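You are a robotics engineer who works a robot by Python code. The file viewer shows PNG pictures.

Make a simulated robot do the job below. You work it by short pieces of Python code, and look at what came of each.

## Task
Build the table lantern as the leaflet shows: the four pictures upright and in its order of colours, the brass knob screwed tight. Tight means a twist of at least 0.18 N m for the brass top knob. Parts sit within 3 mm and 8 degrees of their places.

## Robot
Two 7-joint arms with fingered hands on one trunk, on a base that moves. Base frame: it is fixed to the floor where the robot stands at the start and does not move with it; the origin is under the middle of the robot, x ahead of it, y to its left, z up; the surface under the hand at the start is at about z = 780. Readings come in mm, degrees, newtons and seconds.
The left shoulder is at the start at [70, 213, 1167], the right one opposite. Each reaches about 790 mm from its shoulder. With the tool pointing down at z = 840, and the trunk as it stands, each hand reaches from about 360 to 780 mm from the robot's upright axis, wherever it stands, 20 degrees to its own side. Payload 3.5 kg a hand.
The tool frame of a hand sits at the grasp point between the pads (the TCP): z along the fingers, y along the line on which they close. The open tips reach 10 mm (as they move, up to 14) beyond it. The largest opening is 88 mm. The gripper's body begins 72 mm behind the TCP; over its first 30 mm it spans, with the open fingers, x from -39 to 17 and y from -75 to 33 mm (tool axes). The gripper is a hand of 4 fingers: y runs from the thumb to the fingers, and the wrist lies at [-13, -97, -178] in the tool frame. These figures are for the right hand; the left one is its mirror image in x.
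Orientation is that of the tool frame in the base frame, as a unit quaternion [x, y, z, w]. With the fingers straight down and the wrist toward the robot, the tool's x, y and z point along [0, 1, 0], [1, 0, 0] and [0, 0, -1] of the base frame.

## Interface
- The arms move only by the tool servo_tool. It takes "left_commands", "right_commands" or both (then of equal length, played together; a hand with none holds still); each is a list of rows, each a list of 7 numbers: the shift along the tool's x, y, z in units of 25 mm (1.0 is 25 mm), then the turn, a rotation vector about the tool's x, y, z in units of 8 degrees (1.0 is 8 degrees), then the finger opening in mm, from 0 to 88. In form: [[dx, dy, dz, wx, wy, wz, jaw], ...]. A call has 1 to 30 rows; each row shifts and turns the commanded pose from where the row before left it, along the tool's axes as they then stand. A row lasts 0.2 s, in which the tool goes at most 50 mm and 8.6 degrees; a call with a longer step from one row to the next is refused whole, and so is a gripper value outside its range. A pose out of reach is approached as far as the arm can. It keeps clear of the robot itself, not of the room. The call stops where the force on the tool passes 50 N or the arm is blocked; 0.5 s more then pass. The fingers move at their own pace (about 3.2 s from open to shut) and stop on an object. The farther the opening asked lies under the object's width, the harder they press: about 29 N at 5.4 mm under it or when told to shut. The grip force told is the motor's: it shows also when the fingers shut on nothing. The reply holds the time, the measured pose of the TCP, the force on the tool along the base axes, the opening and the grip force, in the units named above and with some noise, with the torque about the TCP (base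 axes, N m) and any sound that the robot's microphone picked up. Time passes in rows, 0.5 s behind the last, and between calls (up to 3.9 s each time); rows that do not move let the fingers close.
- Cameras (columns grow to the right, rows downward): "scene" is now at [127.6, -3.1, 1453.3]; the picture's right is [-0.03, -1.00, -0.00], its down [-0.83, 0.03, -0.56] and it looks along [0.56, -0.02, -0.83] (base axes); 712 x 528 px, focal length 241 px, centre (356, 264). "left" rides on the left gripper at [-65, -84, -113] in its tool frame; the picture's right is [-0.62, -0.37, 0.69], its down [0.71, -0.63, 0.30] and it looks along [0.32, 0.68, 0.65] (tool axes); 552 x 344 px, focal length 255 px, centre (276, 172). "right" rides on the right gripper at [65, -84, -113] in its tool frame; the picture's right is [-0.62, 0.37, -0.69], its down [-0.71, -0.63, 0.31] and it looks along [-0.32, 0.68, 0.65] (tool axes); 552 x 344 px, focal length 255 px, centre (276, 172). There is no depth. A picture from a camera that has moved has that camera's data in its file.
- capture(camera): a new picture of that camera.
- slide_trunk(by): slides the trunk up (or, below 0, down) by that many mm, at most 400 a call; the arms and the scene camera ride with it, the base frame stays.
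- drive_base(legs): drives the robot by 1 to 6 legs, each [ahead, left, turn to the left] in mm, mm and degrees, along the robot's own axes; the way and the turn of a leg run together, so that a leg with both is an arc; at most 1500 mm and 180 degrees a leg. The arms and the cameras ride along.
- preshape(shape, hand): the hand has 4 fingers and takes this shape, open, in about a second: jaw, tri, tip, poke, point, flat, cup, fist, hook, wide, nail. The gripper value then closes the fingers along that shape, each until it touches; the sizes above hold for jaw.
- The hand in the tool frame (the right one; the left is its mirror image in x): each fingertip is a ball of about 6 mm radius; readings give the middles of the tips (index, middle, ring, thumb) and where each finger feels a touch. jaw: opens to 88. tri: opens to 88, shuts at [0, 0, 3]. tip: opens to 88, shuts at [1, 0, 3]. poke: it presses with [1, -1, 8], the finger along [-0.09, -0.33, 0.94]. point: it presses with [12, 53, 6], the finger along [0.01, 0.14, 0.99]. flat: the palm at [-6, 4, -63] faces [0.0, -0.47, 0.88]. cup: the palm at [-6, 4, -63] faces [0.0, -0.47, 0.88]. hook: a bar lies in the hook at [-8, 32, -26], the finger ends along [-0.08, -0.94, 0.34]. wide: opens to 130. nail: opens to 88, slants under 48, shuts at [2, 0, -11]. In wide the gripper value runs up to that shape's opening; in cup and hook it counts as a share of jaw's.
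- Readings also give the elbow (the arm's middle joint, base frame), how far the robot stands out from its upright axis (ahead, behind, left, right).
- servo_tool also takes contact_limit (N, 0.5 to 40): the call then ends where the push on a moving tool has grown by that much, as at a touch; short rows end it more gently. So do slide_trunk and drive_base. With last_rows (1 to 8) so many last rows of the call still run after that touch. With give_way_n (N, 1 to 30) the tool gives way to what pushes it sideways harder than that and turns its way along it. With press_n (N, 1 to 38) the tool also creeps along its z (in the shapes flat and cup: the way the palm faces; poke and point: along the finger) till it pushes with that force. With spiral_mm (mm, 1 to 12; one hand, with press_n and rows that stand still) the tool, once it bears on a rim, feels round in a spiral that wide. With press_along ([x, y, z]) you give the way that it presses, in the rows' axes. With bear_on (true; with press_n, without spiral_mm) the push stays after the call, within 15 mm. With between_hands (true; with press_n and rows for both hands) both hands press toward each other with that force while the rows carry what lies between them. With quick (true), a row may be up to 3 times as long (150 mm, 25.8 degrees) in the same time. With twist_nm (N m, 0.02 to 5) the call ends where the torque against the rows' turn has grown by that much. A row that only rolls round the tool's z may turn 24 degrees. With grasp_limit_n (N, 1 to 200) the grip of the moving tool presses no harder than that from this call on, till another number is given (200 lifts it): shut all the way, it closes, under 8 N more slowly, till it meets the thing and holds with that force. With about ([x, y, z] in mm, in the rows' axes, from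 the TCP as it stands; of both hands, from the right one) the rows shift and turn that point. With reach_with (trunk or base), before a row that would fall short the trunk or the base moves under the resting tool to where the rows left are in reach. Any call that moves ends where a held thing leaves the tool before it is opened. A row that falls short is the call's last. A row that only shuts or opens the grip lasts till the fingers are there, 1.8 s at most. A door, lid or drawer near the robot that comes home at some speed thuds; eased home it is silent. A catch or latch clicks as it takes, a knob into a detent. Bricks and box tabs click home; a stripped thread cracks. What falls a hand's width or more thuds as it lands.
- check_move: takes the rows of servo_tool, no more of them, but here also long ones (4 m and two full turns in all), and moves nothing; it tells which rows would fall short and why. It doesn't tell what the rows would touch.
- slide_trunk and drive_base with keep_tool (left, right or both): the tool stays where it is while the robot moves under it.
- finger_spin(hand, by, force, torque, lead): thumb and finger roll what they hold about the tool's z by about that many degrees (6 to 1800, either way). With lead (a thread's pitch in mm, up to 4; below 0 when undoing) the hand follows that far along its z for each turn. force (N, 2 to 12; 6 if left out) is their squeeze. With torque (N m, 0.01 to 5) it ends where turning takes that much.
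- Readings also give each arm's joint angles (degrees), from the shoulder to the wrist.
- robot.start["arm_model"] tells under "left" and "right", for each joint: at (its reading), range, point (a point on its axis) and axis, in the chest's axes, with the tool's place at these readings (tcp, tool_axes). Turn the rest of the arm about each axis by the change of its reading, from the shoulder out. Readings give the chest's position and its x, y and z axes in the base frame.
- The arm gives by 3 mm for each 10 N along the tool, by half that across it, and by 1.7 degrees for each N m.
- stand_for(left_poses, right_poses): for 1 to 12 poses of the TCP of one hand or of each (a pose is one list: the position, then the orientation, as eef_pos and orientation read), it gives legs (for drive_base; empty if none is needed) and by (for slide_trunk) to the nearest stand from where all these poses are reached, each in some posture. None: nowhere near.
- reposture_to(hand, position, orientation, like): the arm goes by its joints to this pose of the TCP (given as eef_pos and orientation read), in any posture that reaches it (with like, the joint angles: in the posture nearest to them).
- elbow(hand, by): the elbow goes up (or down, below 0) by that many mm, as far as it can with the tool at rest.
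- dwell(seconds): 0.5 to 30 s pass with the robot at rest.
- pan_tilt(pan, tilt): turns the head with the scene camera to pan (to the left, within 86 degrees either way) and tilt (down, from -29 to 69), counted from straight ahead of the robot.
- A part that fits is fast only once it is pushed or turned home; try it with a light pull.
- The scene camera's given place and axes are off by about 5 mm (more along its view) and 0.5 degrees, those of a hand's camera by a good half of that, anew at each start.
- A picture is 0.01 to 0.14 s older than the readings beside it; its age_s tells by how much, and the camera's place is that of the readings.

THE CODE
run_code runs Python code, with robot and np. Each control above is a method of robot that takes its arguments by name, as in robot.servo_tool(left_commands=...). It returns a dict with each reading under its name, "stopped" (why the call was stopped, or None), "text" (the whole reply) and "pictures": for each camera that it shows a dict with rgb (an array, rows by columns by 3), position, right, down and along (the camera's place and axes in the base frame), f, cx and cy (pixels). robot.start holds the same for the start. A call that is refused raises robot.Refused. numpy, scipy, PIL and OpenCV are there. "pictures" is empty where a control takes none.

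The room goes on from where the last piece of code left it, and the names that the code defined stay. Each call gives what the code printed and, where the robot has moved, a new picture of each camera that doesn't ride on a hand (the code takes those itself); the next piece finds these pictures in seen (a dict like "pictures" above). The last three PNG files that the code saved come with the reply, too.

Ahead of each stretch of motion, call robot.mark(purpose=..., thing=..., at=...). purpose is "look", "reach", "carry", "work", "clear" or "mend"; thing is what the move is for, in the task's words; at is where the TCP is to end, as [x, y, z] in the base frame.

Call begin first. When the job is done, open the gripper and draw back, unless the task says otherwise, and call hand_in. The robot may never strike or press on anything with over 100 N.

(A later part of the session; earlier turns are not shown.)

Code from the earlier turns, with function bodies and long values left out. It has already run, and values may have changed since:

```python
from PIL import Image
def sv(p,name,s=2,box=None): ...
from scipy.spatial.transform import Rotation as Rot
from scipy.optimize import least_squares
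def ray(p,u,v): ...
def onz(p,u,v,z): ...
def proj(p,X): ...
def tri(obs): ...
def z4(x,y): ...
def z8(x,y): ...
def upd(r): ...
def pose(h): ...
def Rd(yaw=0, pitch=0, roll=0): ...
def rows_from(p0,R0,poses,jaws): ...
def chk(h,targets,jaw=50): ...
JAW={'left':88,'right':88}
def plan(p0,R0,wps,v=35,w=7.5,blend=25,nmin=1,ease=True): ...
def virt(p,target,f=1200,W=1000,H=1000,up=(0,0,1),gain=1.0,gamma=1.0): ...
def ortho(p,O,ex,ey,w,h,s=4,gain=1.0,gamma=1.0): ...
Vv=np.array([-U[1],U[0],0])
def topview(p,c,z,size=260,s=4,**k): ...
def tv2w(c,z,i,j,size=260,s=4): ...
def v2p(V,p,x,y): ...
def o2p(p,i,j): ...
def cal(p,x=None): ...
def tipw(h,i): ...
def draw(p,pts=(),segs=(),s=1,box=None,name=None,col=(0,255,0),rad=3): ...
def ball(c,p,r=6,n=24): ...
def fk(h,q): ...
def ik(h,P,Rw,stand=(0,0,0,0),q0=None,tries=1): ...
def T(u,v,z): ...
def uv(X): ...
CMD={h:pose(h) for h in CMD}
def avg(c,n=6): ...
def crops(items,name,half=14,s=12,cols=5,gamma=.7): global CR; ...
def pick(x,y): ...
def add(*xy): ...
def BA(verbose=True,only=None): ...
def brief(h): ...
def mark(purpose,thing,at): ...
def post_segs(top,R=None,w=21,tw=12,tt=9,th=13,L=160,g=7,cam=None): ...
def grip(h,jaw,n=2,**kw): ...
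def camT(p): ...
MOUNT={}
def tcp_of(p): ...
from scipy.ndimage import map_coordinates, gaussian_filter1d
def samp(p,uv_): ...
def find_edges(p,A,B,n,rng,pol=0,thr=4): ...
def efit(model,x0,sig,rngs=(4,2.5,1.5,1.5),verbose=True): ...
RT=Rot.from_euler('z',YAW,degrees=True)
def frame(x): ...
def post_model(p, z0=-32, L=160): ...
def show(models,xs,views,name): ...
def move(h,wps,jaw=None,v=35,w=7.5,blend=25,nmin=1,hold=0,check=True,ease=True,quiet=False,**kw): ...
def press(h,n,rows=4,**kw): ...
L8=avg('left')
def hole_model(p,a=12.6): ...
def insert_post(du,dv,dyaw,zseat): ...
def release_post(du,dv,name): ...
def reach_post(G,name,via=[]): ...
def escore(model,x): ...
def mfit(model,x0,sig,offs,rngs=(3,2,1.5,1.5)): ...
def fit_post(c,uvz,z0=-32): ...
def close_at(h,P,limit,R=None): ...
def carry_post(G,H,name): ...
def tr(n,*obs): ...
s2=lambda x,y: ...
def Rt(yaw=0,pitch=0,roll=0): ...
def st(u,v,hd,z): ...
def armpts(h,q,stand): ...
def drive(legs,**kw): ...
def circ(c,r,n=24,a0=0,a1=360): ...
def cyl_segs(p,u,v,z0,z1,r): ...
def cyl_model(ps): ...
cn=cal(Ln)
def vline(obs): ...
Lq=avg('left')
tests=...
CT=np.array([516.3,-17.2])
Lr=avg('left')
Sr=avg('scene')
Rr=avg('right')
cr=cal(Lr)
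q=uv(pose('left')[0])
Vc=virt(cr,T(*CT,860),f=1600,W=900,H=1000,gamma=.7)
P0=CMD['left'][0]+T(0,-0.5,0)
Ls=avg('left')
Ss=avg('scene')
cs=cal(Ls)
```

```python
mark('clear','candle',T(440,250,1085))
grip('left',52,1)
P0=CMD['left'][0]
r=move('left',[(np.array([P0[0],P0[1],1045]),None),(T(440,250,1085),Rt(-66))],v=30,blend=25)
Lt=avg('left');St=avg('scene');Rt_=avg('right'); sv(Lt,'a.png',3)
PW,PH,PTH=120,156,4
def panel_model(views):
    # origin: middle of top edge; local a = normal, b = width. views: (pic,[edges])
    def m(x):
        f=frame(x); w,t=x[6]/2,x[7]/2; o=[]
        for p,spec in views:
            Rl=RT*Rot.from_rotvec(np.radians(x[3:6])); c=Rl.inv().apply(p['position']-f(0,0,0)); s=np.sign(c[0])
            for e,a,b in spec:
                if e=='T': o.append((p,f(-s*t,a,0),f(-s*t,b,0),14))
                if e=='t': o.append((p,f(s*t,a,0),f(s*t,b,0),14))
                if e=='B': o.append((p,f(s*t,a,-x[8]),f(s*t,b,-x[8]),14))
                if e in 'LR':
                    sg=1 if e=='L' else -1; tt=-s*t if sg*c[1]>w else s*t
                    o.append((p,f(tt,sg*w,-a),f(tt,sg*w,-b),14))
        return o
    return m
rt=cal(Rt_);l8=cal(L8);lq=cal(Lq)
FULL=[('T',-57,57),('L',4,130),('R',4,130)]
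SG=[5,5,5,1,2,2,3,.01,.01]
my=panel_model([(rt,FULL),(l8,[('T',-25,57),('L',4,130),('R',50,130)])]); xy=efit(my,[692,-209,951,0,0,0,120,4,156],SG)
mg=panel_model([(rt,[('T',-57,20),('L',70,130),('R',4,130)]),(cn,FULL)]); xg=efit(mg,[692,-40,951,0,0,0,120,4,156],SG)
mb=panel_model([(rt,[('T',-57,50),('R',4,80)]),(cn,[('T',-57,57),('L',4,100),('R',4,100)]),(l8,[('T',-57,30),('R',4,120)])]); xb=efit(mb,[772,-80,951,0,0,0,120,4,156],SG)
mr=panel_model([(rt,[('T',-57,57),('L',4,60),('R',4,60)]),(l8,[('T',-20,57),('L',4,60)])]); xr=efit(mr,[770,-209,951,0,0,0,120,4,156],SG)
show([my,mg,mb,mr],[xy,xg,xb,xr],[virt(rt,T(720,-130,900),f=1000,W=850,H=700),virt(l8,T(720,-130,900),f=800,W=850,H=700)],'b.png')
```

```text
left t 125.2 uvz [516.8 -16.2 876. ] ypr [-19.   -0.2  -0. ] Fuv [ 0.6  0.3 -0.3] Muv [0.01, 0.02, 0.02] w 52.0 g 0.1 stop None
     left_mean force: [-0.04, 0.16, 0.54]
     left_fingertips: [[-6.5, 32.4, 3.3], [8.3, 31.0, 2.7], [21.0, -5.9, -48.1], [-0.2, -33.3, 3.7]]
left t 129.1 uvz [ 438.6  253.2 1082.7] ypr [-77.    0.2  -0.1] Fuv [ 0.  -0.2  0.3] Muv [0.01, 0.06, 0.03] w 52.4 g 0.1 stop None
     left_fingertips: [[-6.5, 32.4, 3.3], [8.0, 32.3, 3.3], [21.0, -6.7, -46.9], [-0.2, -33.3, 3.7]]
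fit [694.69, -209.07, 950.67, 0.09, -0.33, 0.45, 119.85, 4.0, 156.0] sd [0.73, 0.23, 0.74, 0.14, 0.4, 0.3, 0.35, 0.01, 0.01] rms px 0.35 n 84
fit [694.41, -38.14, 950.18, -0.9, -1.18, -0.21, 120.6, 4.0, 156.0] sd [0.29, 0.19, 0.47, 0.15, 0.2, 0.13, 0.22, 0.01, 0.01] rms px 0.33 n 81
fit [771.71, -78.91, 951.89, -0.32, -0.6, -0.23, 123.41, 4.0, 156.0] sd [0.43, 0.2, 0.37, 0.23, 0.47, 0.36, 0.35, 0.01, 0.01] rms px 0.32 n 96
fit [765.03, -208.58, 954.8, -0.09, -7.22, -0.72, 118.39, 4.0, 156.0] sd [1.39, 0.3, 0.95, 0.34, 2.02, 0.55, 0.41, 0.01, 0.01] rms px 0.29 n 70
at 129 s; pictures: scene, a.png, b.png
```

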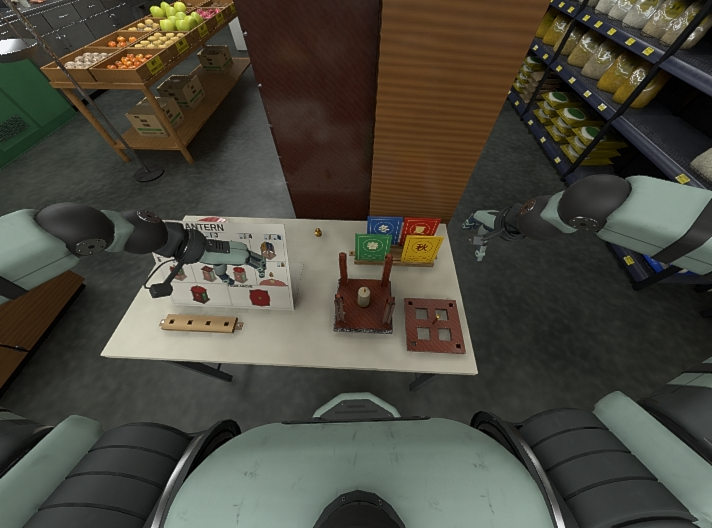

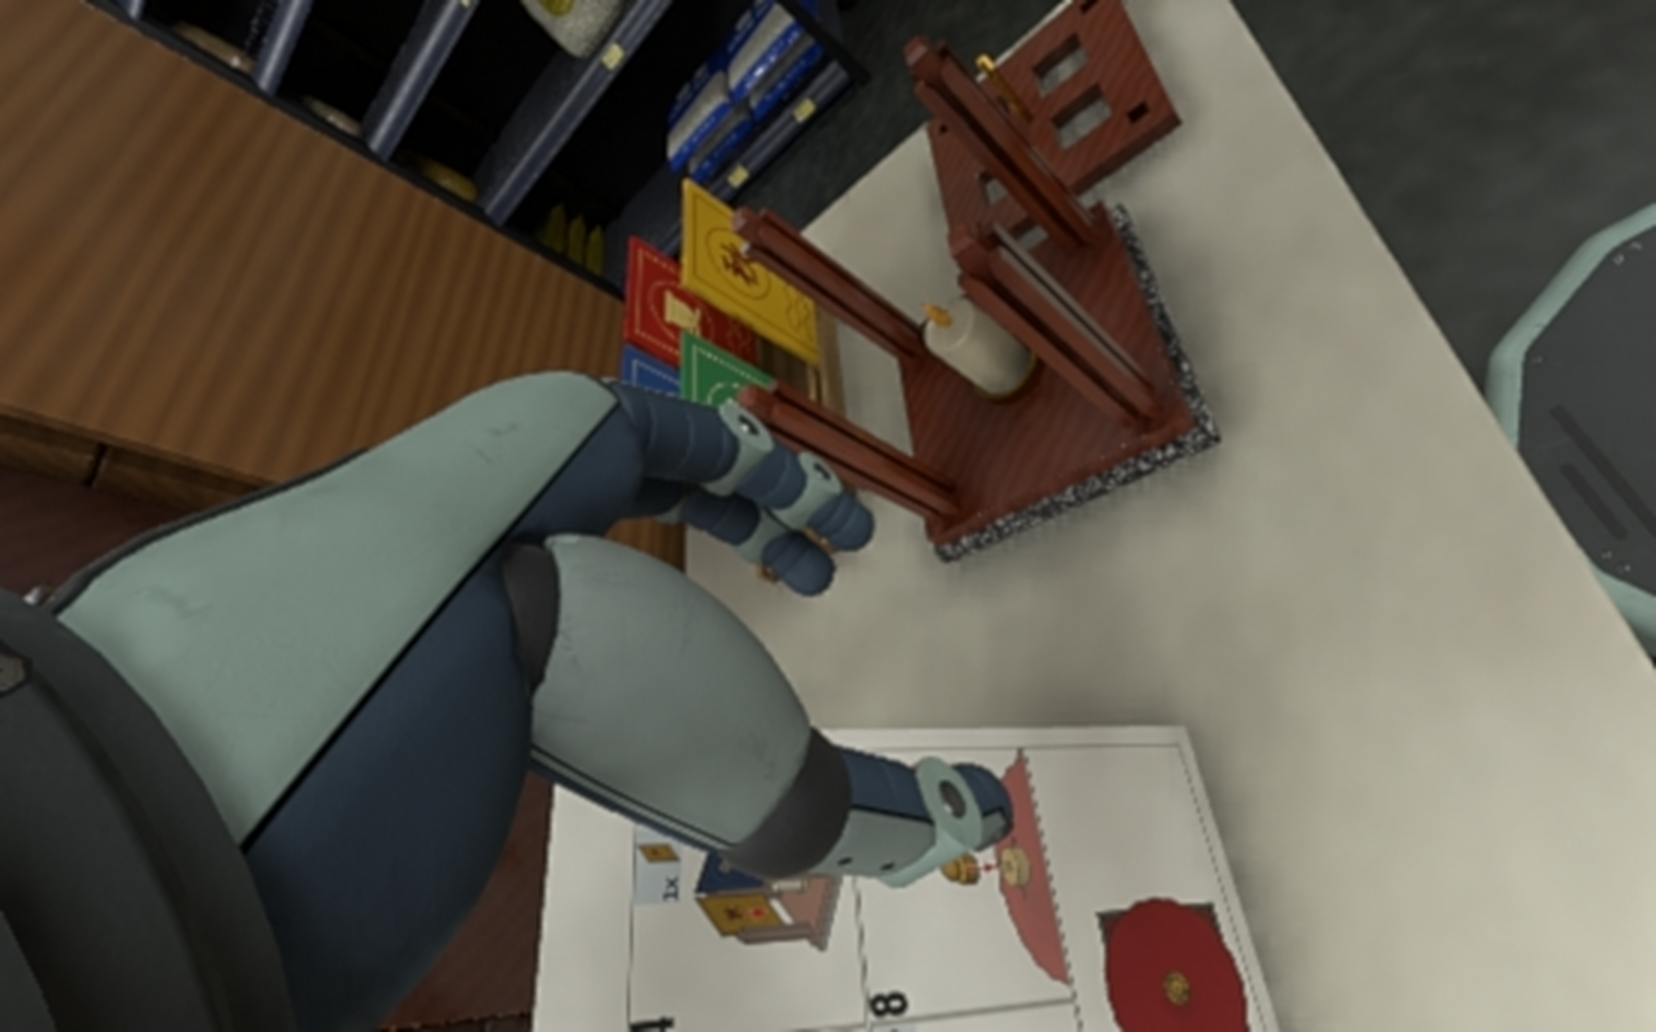

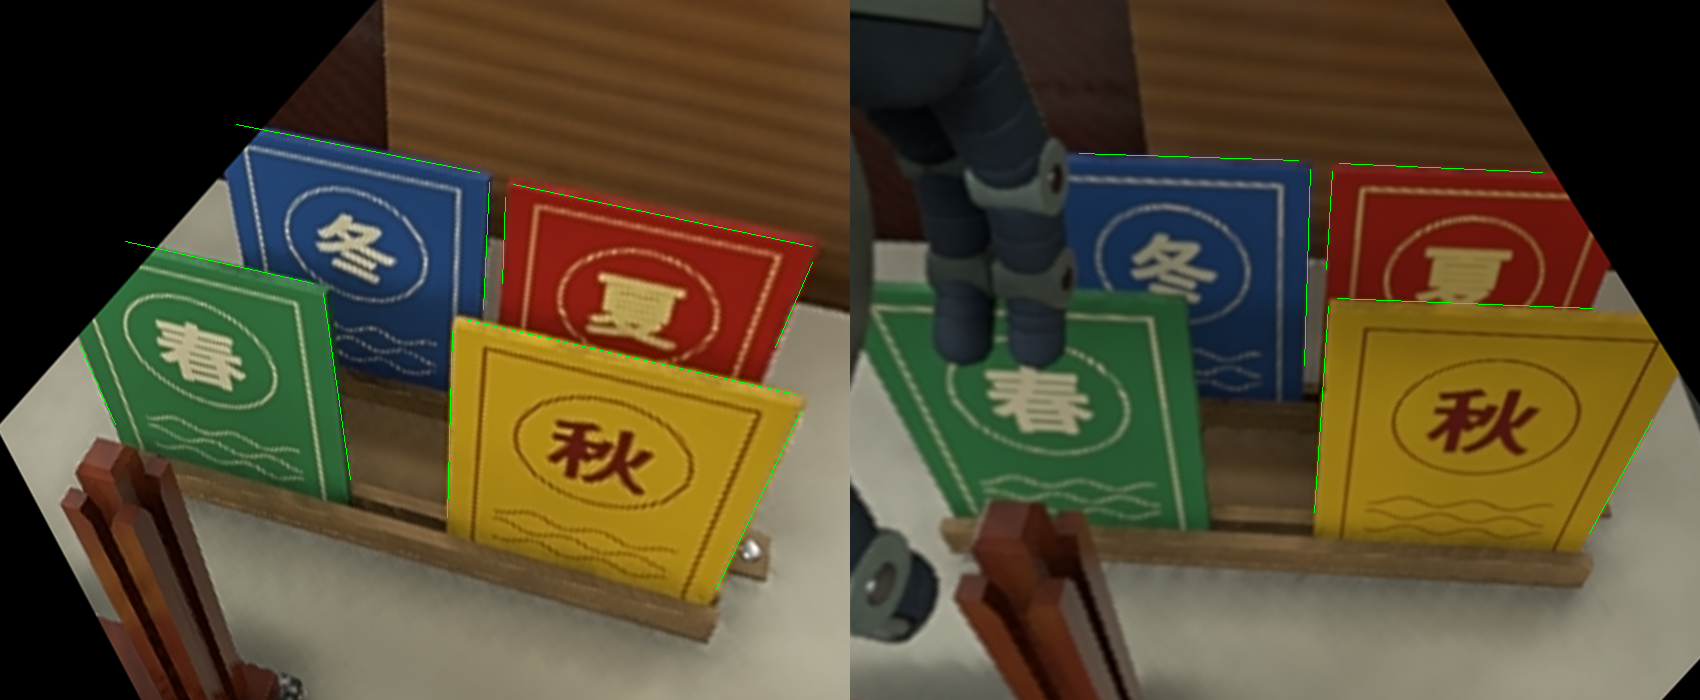

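```python
G=T(694,-209,932)
mark('reach','yellow picture',G)
r=upd(robot.preshape(shape='tri',hand='right')); JAW['right']=88; CMD['right']=pose('right')
r=move('right',[(G+[0,0,65],Rt(0)),(G,None)],jaw=36,v=26,blend=25,hold=1)
Ru=avg('right');ru=cal(Ru)
INH=[('L',4,135),('T',20,57),('R',70,135)]
m=panel_model([(ru,INH)]); x=efit(m,[694,-209,951,0,0,0,120,4,156],[4,4,3,.3,2,2,.01,.01,.01],rngs=(6,4,2,1.5))
draw(ru,segs=[(a,b) for _,a,b,_ in m(x)],s=3,name='a.png')
```

```text
right t 133.6 uvz [ 694.9 -209.   933.3] ypr [-10.9  -0.1  -0.2] Fuv [-0.  -0.8  0.3] Muv [0.0, 0.03, 0.0] w 35.4 g 0.0 stop None
     right_fingertips: [[6.3, 23.5, 4.7], [-6.5, 24.6, 2.3], [-21.0, -6.5, -46.5], [0.8, -25.2, 2.8]]
fit [669.6, -206.18, 988.18, -0.48, -4.91, 11.2, 120.0, 4.0, 156.0] sd [1.43, 0.12, 1.92, 0.13, 0.64, 0.49, 0.01, 0.01, 0.01] rms px 0.57 n 33
at 134 s; pictures: scene, a.png
```

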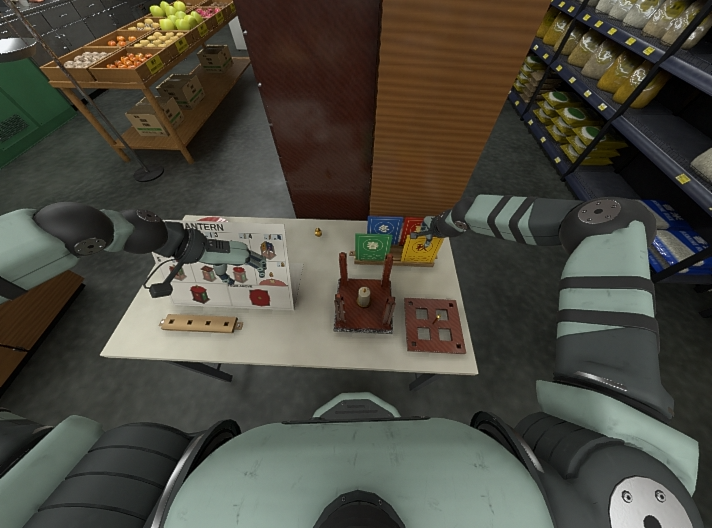

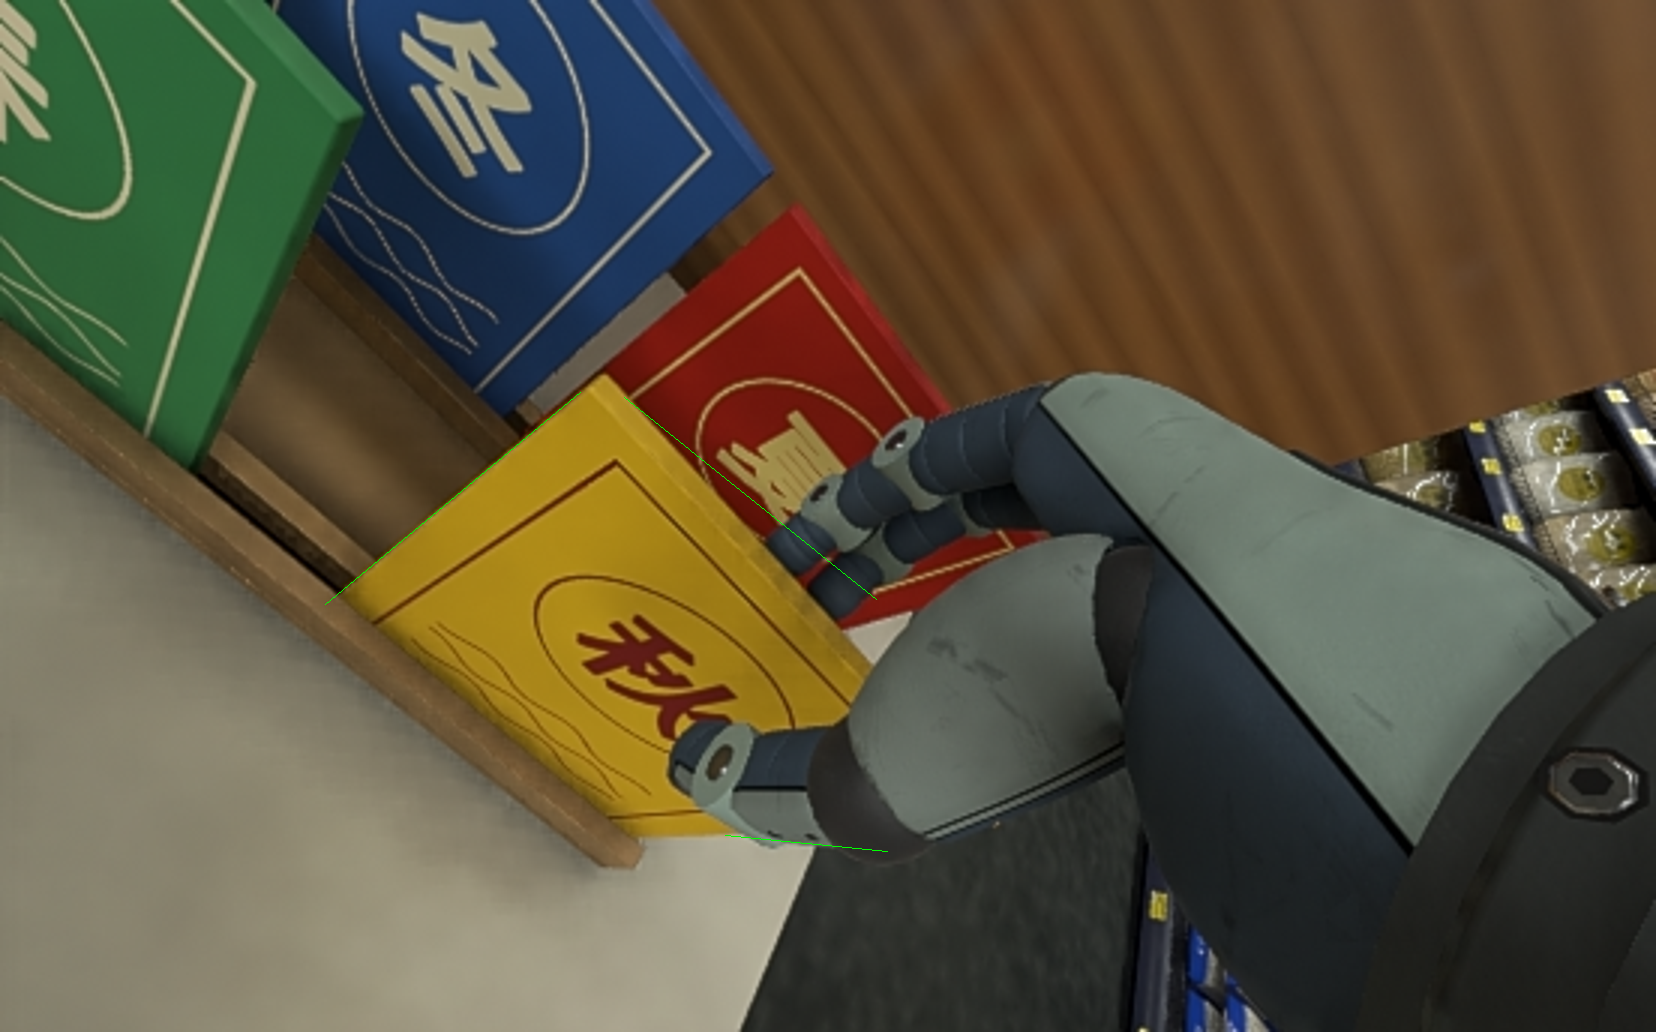

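```python
def panel_segs(x):
    f=frame(x); w,t,H=x[6]/2,x[7]/2,x[8]; S=[]
    for s in(-1,1):
        c=[f(s*t,w,0),f(s*t,-w,0),f(s*t,-w,-H),f(s*t,w,-H)]; S+=[(c[i],c[(i+1)%4]) for i in range(4)]
    return S
draw(ru,segs=sum([panel_segs([a,b,951,0,0,0,120,4,156]) for a,b in [(694,-209),(694,-39),(772,-79),(772,-209)]],[]),s=3,name='a.png')
Image.fromarray(np.hstack([ortho(p,T(692,-139,961),-Vv,[0,0,-1],140,175,4) for p in (ru,rt,l8)])).save('b.png')
```

```text
at 134 s; pictures: a.png, b.png
```

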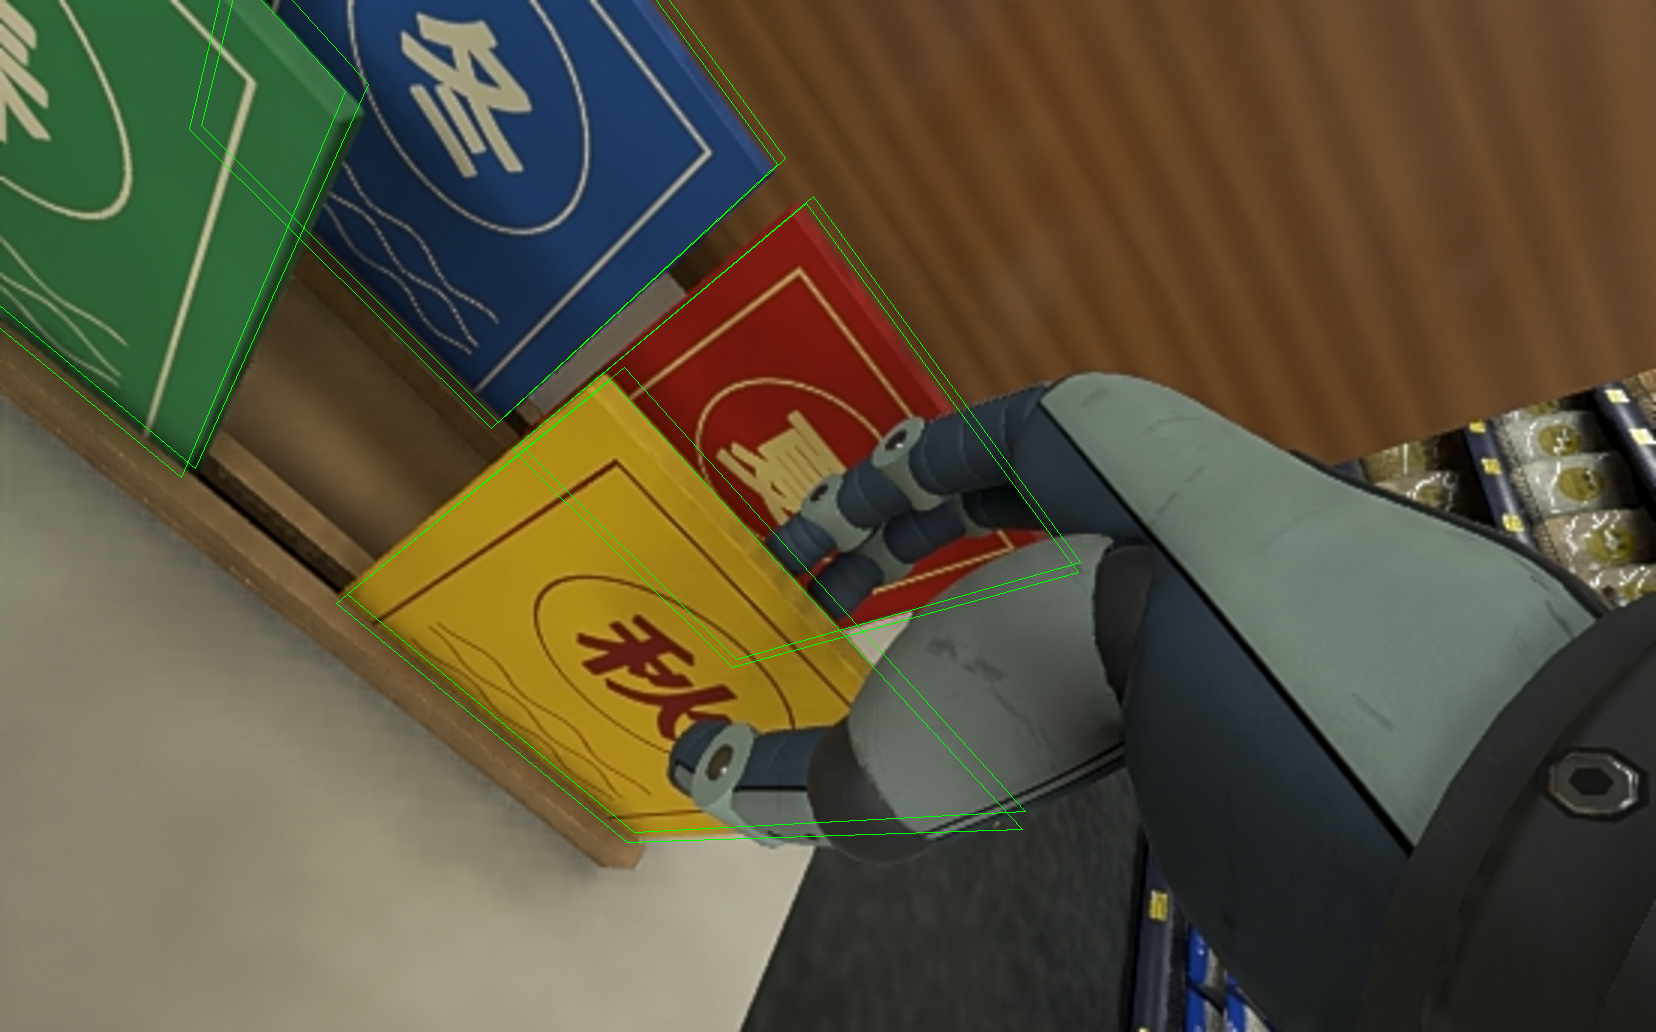

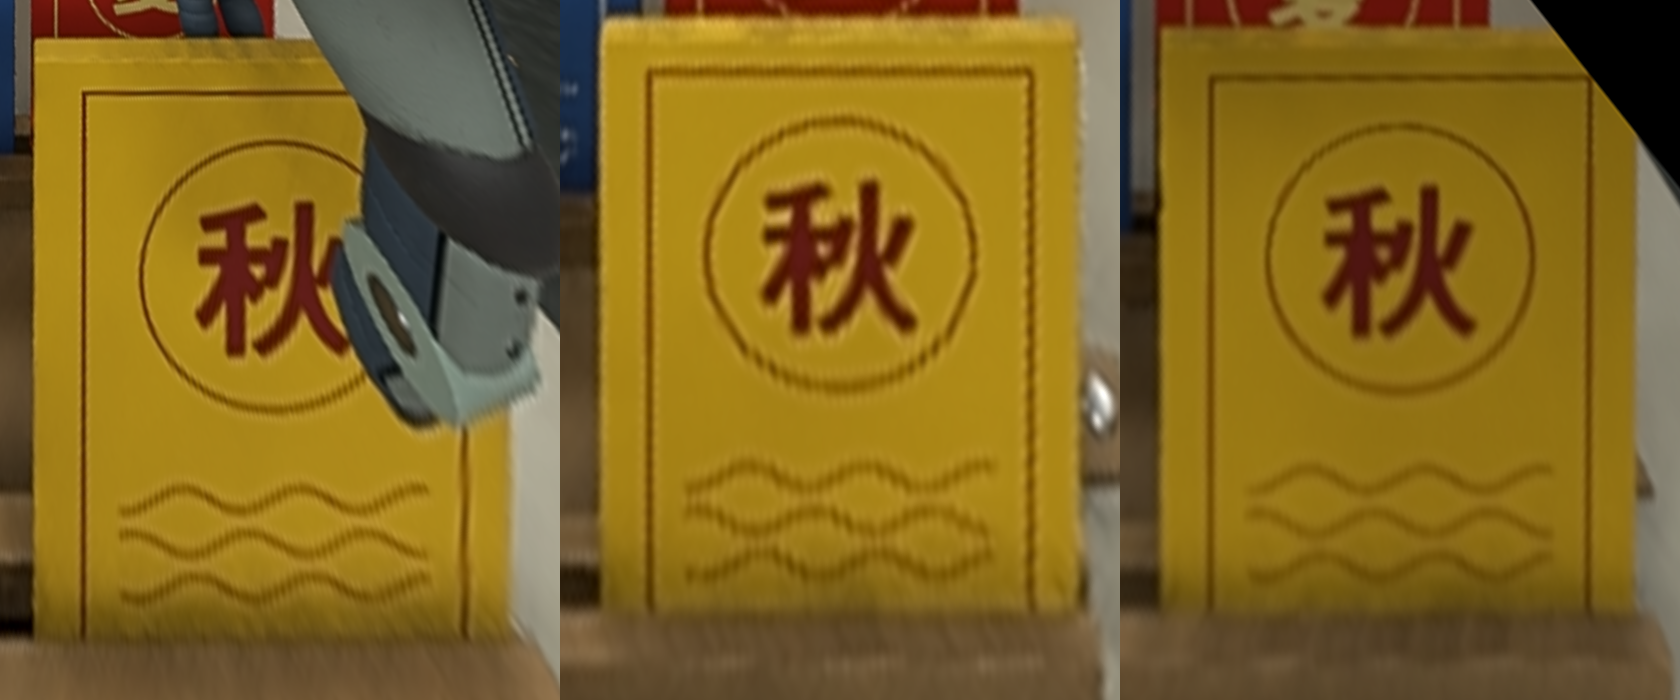

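```python
for n in ['L2','L3','L4','L5','L7','L7b','L8','L9','La','Lb','Lc','Ld','Le','Lf','Lg','Lh','Lk','Lm','Ln','Lo','Lp','Lq','Lr','Ls','Lt','R2','R5','R8','Rk','Rr','Rt_','Ru']:
    p=globals()[n];h=p['cam'];P0=np.array(p['state'][h+'_eef_pos']);Q=Rot.from_quat(p['state'][h+'_orientation'])
    print(n,uv(P0),np.round(Q.inv().apply(p['position']-P0),1).tolist(),np.round(np.degrees(((Q.inv()*Rot.from_matrix(camT(p)))*MOUNT[h][1].inv()).as_rotvec()),2).tolist())
print(MOUNT['right'][0])
```

```text
L2 [ 439.7  460.8 1033.8] [-64.7, -84.0, -113.6] [0.11, -0.21, 0.16]
L3 [426.2 425.3 939.5] [-65.7, -82.0, -113.0] [-0.02, 0.08, 0.03]
L4 [426.1 425.3 939.4] [-65.7, -82.0, -113.0] [-0.07, 0.02, 0.0]
L5 [582.7 -85.8 990.6] [-65.5, -83.3, -113.5] [-0.18, -0.12, -0.07]
L7 [585.9 -83.7 955.5] [-65.2, -82.8, -114.2] [-0.07, -0.12, -0.08]
L7b [586.8 -82.  953.6] [-65.5, -83.2, -113.6] [-0.01, -0.07, 0.17]
L8 [ 584.4  -79.8 1016.3] [-66.5, -82.7, -112.7] [-0.09, -0.01, 0.13]
L9 [424.7 485.8 938.4] [-65.5, -85.0, -112.1] [-0.04, -0.18, 0.28]
La [448.9 -79.8 983.3] [-65.9, -82.1, -113.1] [-0.03, -0.17, 0.2]
Lb [450.  -87.1 953.8] [-66.7, -84.8, -114.2] [-0.03, 0.05, 0.13]
Lc [ 450.   -82.9 1018.1] [-65.1, -82.9, -114.3] [-0.13, -0.25, 0.05]
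Ld [585.6  49.2 985.8] [-66.0, -83.5, -114.4] [-0.06, -0.19, 0.06]
Le [587.9  50.  957.2] [-66.6, -85.0, -114.1] [-0.09, -0.1, 0.09]
Lf [ 585.    49.5 1023.3] [-64.6, -81.4, -112.6] [-0.01, -0.03, 0.19]
Lg [451.7  50.8 985.4] [-66.9, -83.4, -114.2] [-0.15, -0.1, -0.06]
Lh [447.8  47.5 970.1] [-63.6, -82.4, -112.4] [-0.07, -0.2, 0.13]
Lk [ 450.7   52.4 1020.7] [-65.1, -83.3, -113.6] [-0.19, -0.11, -0.05]
Lm [ 677.    47.  1053.8] [-65.0, -82.9, -114.5] [0.01, -0.16, 0.07]
Ln [ 675.9   56.1 1053.3] [-65.2, -84.0, -114.3] [0.04, -0.15, -0.0]
Lo [865.6   1.4 909.9] [-65.8, -84.3, -112.8] [0.03, -0.1, -0.03]
Lp [865.1   3.6 843.7] [-63.9, -82.4, -114.6] [0.0, -0.09, -0.01]
Lq [ 649.2   16.7 1073. ] [-65.0, -82.5, -112.2] [0.13, -0.15, 0.22]
Lr [516.4 -16.7 924.4] [-67.1, -82.8, -113.0] [-0.05, -0.03, 0.16]
Ls [516.7 -16.3 876. ] [-67.3, -82.7, -114.3] [-0.08, -0.21, 0.1]
Lt [ 438.6  253.2 1082.7] [-64.0, -83.6, -114.4] [0.0, -0.17, 0.09]
R2 [ 484.  -286.1 1097.7] [63.5, -86.0, -112.8] [0.1, -0.08, -0.06]
R5 [ 483.9 -287.3 1098.3] [63.6, -84.6, -112.2] [0.01, -0.01, -0.18]
R8 [ 484.  -288.7 1096.3] [62.6, -84.1, -115.3] [0.03, -0.1, -0.08]
Rk [ 482.7 -288.4 1096.9] [62.5, -82.8, -114.8] [0.02, -0.09, -0.07]
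Rr [ 551.9 -267.4 1096.8] [63.2, -83.2, -113.3] [0.07, -0.22, -0.12]
Rt_ [ 551.4 -268.1 1097.2] [64.2, -82.7, -114.5] [-0.02, -0.19, 0.02]
Ru [ 694.9 -209.   933.3] [63.3, -85.1, -113.5] [0.14, -0.03, -0.08]
[  64.7  -83.5 -114.1]
at 134 s; pictures: none, as the robot has not moved
```

```python
close_at('right',G+T(0,1.5,-3),20)
mark('carry','yellow picture',T(516,50,955))
P0=CMD['right'][0]
r=move('right',[(P0+[0,0,25],None)],v=10,contact_limit=10)
if not r['stopped']:
    print(chk('right',[(T(680,-200,1130),Rt(5)),(T(600,-90,1160),Rt(50)),(T(516,50,1160),Rt(90)),(T(516,50,955),Rt(90))],0)['text'])
    Rv=avg('right'); sv(Rv,'a.png',3)
```

```text
right t 136.3 uvz [ 694.1 -206.8  930.5] ypr [-10.9  -0.1  -0.2] Fuv [0.3 0.8 0.3] Muv [-0.01, -0.05, -0.02] w 0.0 g 20.1 stop None
     right_mean force: [0.33, -0.38, 0.28]
     right_fingertips: [[7.4, 2.2, 3.2], [-5.8, 2.5, 2.0], [-21.2, -5.8, -51.5], [-0.4, -9.3, 2.2]]
     right_touch: [[6.6, -0.9, 4.7], [-5.8, -0.9, 1.7], -, [0.1, -5.7, 1.8]]
right t 137.9 uvz [ 692.7 -207.4  955.1] ypr [-10.9  -0.1  -0.2] Fuv [-0.4  0.2 -0.6] Muv [0.02, 0.01, -0.01] w 0.0 g 20.2 stop None
     right_fingertips: [[7.4, 2.2, 3.2], [-6.4, 3.3, 2.3], [-21.0, -4.3, -55.1], [-0.4, -9.3, 2.2]]
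     right_touch: [[7.1, -0.8, 3.1], [-6.1, -1.0, 2.7], -, [0.1, -6.2, 1.2]]
every row is in reach
right fingertips at the last pose, as now bent (base frame): [[510.0, -45.0, 952.0], [523.0, -46.0, 952.0], [536.0, -56.0, 1010.0], [515.0, -58.0, 953.0]]
at 138 s; pictures: scene, a.png
```

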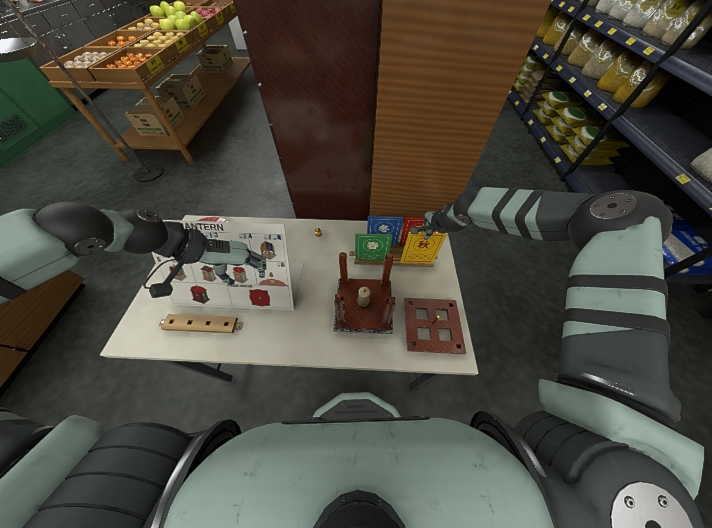

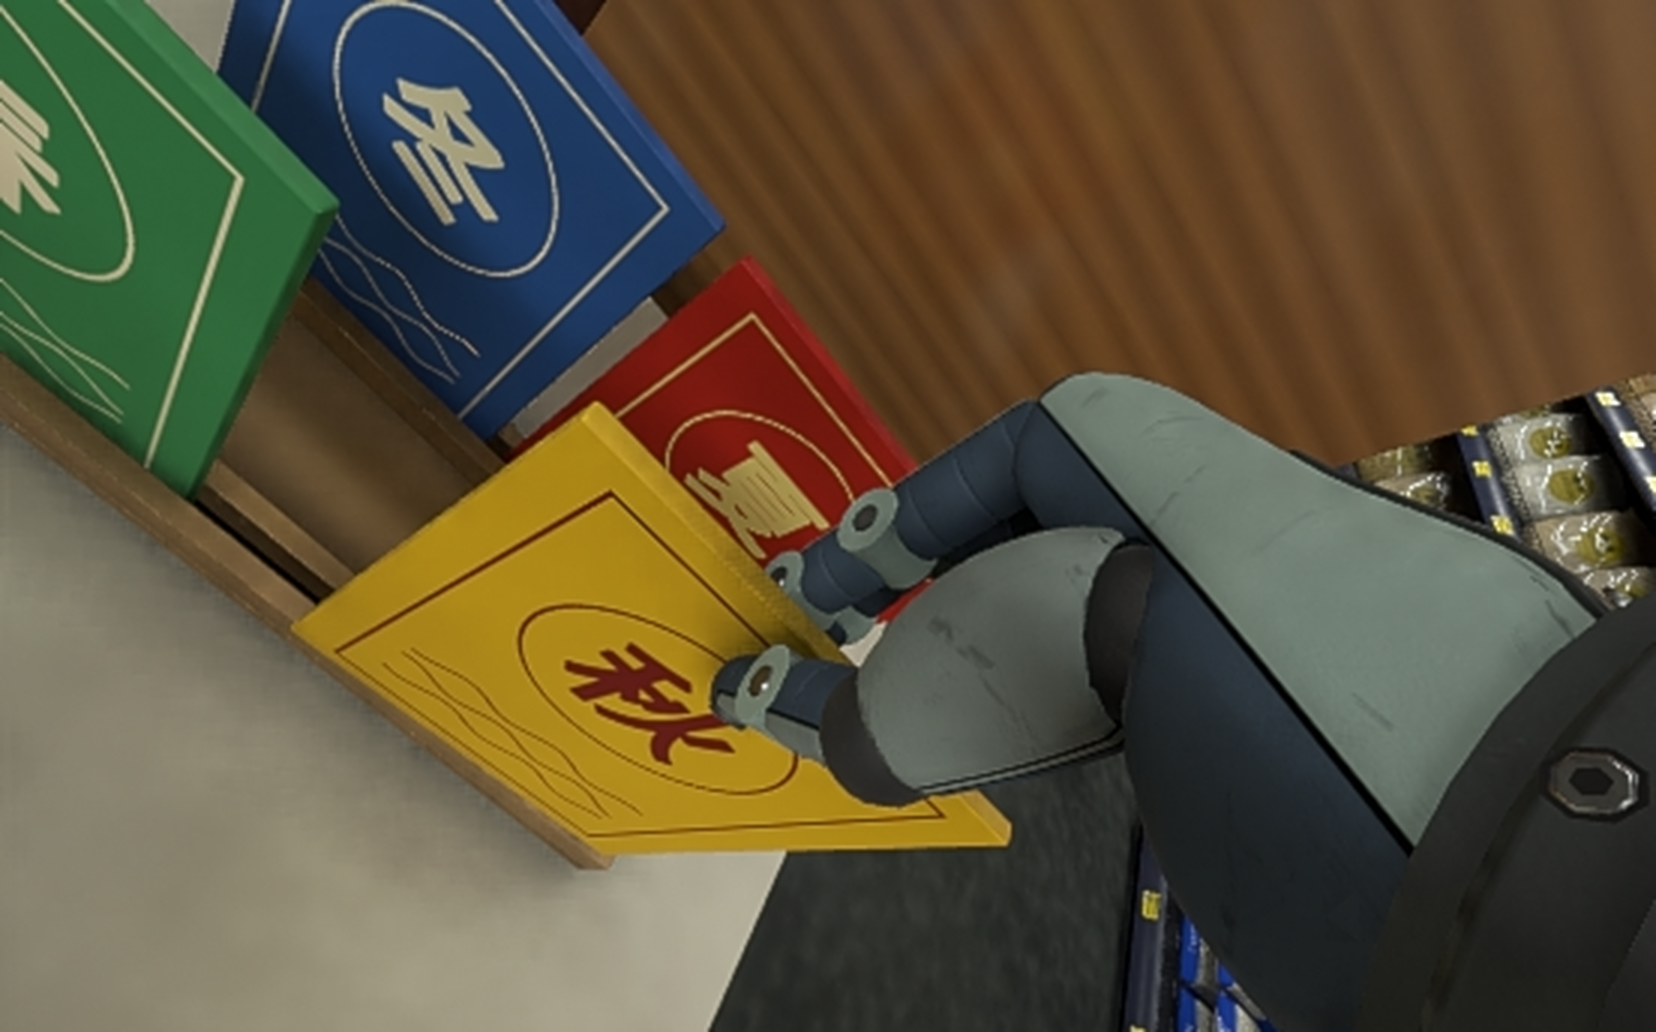

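```python
rv=cal(Rv)
obs=np.array([(582,413),(291,629),(596,853),(1007,846),(612,493),(336,652),(589,835),(942,816),(599,400),(1011,826)])/3
def pts(x):
    f=frame(x);H,bx,bt,bb,t=x[6:11];t=t/2
    return np.array([f(-t,60,0),f(-t,60,-H),f(-t,-60,-H),f(-t,-60,0),f(-t,bx,-bt),f(-t,bx,-H+bb),f(-t,-bx,-H+bb),f(-t,-bx,-bt),f(t,60,0),f(t,-60,0)])
s=least_squares(lambda x:(proj(rv,pts(x))-obs).ravel(),[690,-207,972,0,0,0,156,48,9,9,4]); print(np.round(s.x,2).tolist(),np.round(s.fun,1))
print(uv(rv['position']),uv(CMD['right'][0]),uv(frame(s.x)(0,0,-s.x[6])))
```

```text
[689.01, -207.39, 971.03, 1.36, 0.83, 2.54, 162.29, 47.79, 8.46, 10.51, 4.39] [ 0.3  0.8 -0.5  0.3  0.5  0.4  0.2  0.  -0.2 -0.6  0.6 -0.5 -0.6 -0.3 -0.1 -0.2 -0.2 -0.3  0.1  0.1]
[ 610.6 -143.4 1067.8] [ 694.  -207.5  954. ] [ 686.6 -203.6  808.8]
at 138 s; pictures: none, as the robot has not moved
```

```python
_fe=find_edges
def find_edges(p,A,B,n,rng,pol=0,thr=4):
    if n>0: return _fe(p,A,B,n,rng,pol,thr)
    n=-n; a,b=proj(p,A),proj(p,B); t=(b-a)/np.linalg.norm(b-a); nn=np.array([-t[1],t[0]])
    c=a+np.linspace(0,1,n)[:,None]*(b-a); s=np.arange(-rng-3,rng+3.01,.25)
    I=np.mean([samp(p,c[:,None]+s[None,:,None]*nn+k*t) for k in(-1.5,-.5,.5,1.5)],0)
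    I=I-I.mean(1,keepdims=True)
    g=gaussian_filter1d(I,3.2,axis=1,order=2)*16; m=np.linalg.norm(g,axis=-1)-np.linalg.norm(gaussian_filter1d(I,3.2,axis=1,order=1)*4,axis=-1); out=[]
    m2=np.linalg.norm(g,axis=-1); H,W=p['rgb'].shape[:2]
    for i in range(n):
        mm=np.where(abs(s)<=rng,m[i],0); k=mm.argmax()
        if mm[k]<4: continue
        y0,y1,y2=m2[i,k-1:k+2]; d=np.clip(.5*(y0-y2)/(y0-2*y1+y2-1e-9),-1,1); q=c[i]+(s[k]+d*.25)*nn
        if 2<q[0]<W-2 and 2<q[1]<H-2: out.append(q)
    return np.array(out).reshape(-1,2)
def pframe(x,base=0):
    R=RT*Rot.from_euler('z',base,degrees=True)*Rot.from_rotvec(np.radians(x[3:6])); o=T(*x[:3]); return (lambda a,b,c:o+R.apply([a,b,c])),R
def held_model(p,base=0,sgn=1):
    def m(x):
        f0,_=pframe(x,base); f=lambda a,b,c:f0(a,sgn*b,c); H,bx,bt,bb,t=x[6:11]; t=t/2; w=60
        return [(p,f(-t,w,-4),f(-t,w,-H+4),20),(p,f(-t,-w,-4),f(-t,-w,-H+4),20),(p,f(-t,w-4,-H),f(-t,4-w,-H),20),(p,f(t,w-2,0),f(t,0,0),14),(p,f(t,-50,0),f(t,-58,0),3),
                (p,f(-t,bx,-12),f(-t,bx,-H+14),-20),(p,f(-t,-bx,-12),f(-t,-bx,-H+14),-20),(p,f(-t,bx-3,-bt),f(-t,8,-bt),-12),(p,f(-t,bx-4,-H+bb),f(-t,4-bx,-H+bb),-14)]
    return m
m=held_model(rv); xh=efit(m,s.x,[3,3,3,2,2,2,4,1,2,2,.5],rngs=(2.5,2,1.5,1.5))
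show([m],[xh],[virt(rv,T(690,-207,900),f=900,W=1000,H=900)],'a.png')
r=move('right',[(T(682,-203,1150),Rt(10)),(T(516.3,52,1150),Rt(88))],v=32,w=7,blend=40,hold=2)
Rw=avg('right');Lw=avg('left');Sw=avg('scene'); sv(Rw,'b.png',3); sv(Lw,'c.png',3)
```

```text
fit [687.85, -206.67, 972.62, 1.43, 0.99, 2.98, 157.0, 47.29, 8.43, 7.62, 4.39] sd [0.29, 0.1, 0.62, 0.08, 0.14, 0.11, 1.31, 0.09, 0.58, 0.5, 0.47] rms px 0.28 n 143
right t 142.4 uvz [ 513.6   54.2 1150.4] ypr [77.5  0.1 -0.1] Fuv [-0.2 -0.7 -0.9] Muv [0.01, -0.03, 0.02] w 0.0 g 19.6 stop None
     right_mean force: [-0.23, 0.35, -0.88]
     right_fingertips: [[7.4, 2.2, 3.2], [-9.6, 3.6, 2.4], [-21.0, -3.5, -55.0], [-0.4, -9.5, 2.0]]
     right_touch: [[6.7, -1.3, 2.6], [-9.4, -0.9, 3.2], -, [0.5, -5.7, 1.8]]
at 142 s; pictures: scene, a.png, b.png, c.png
```

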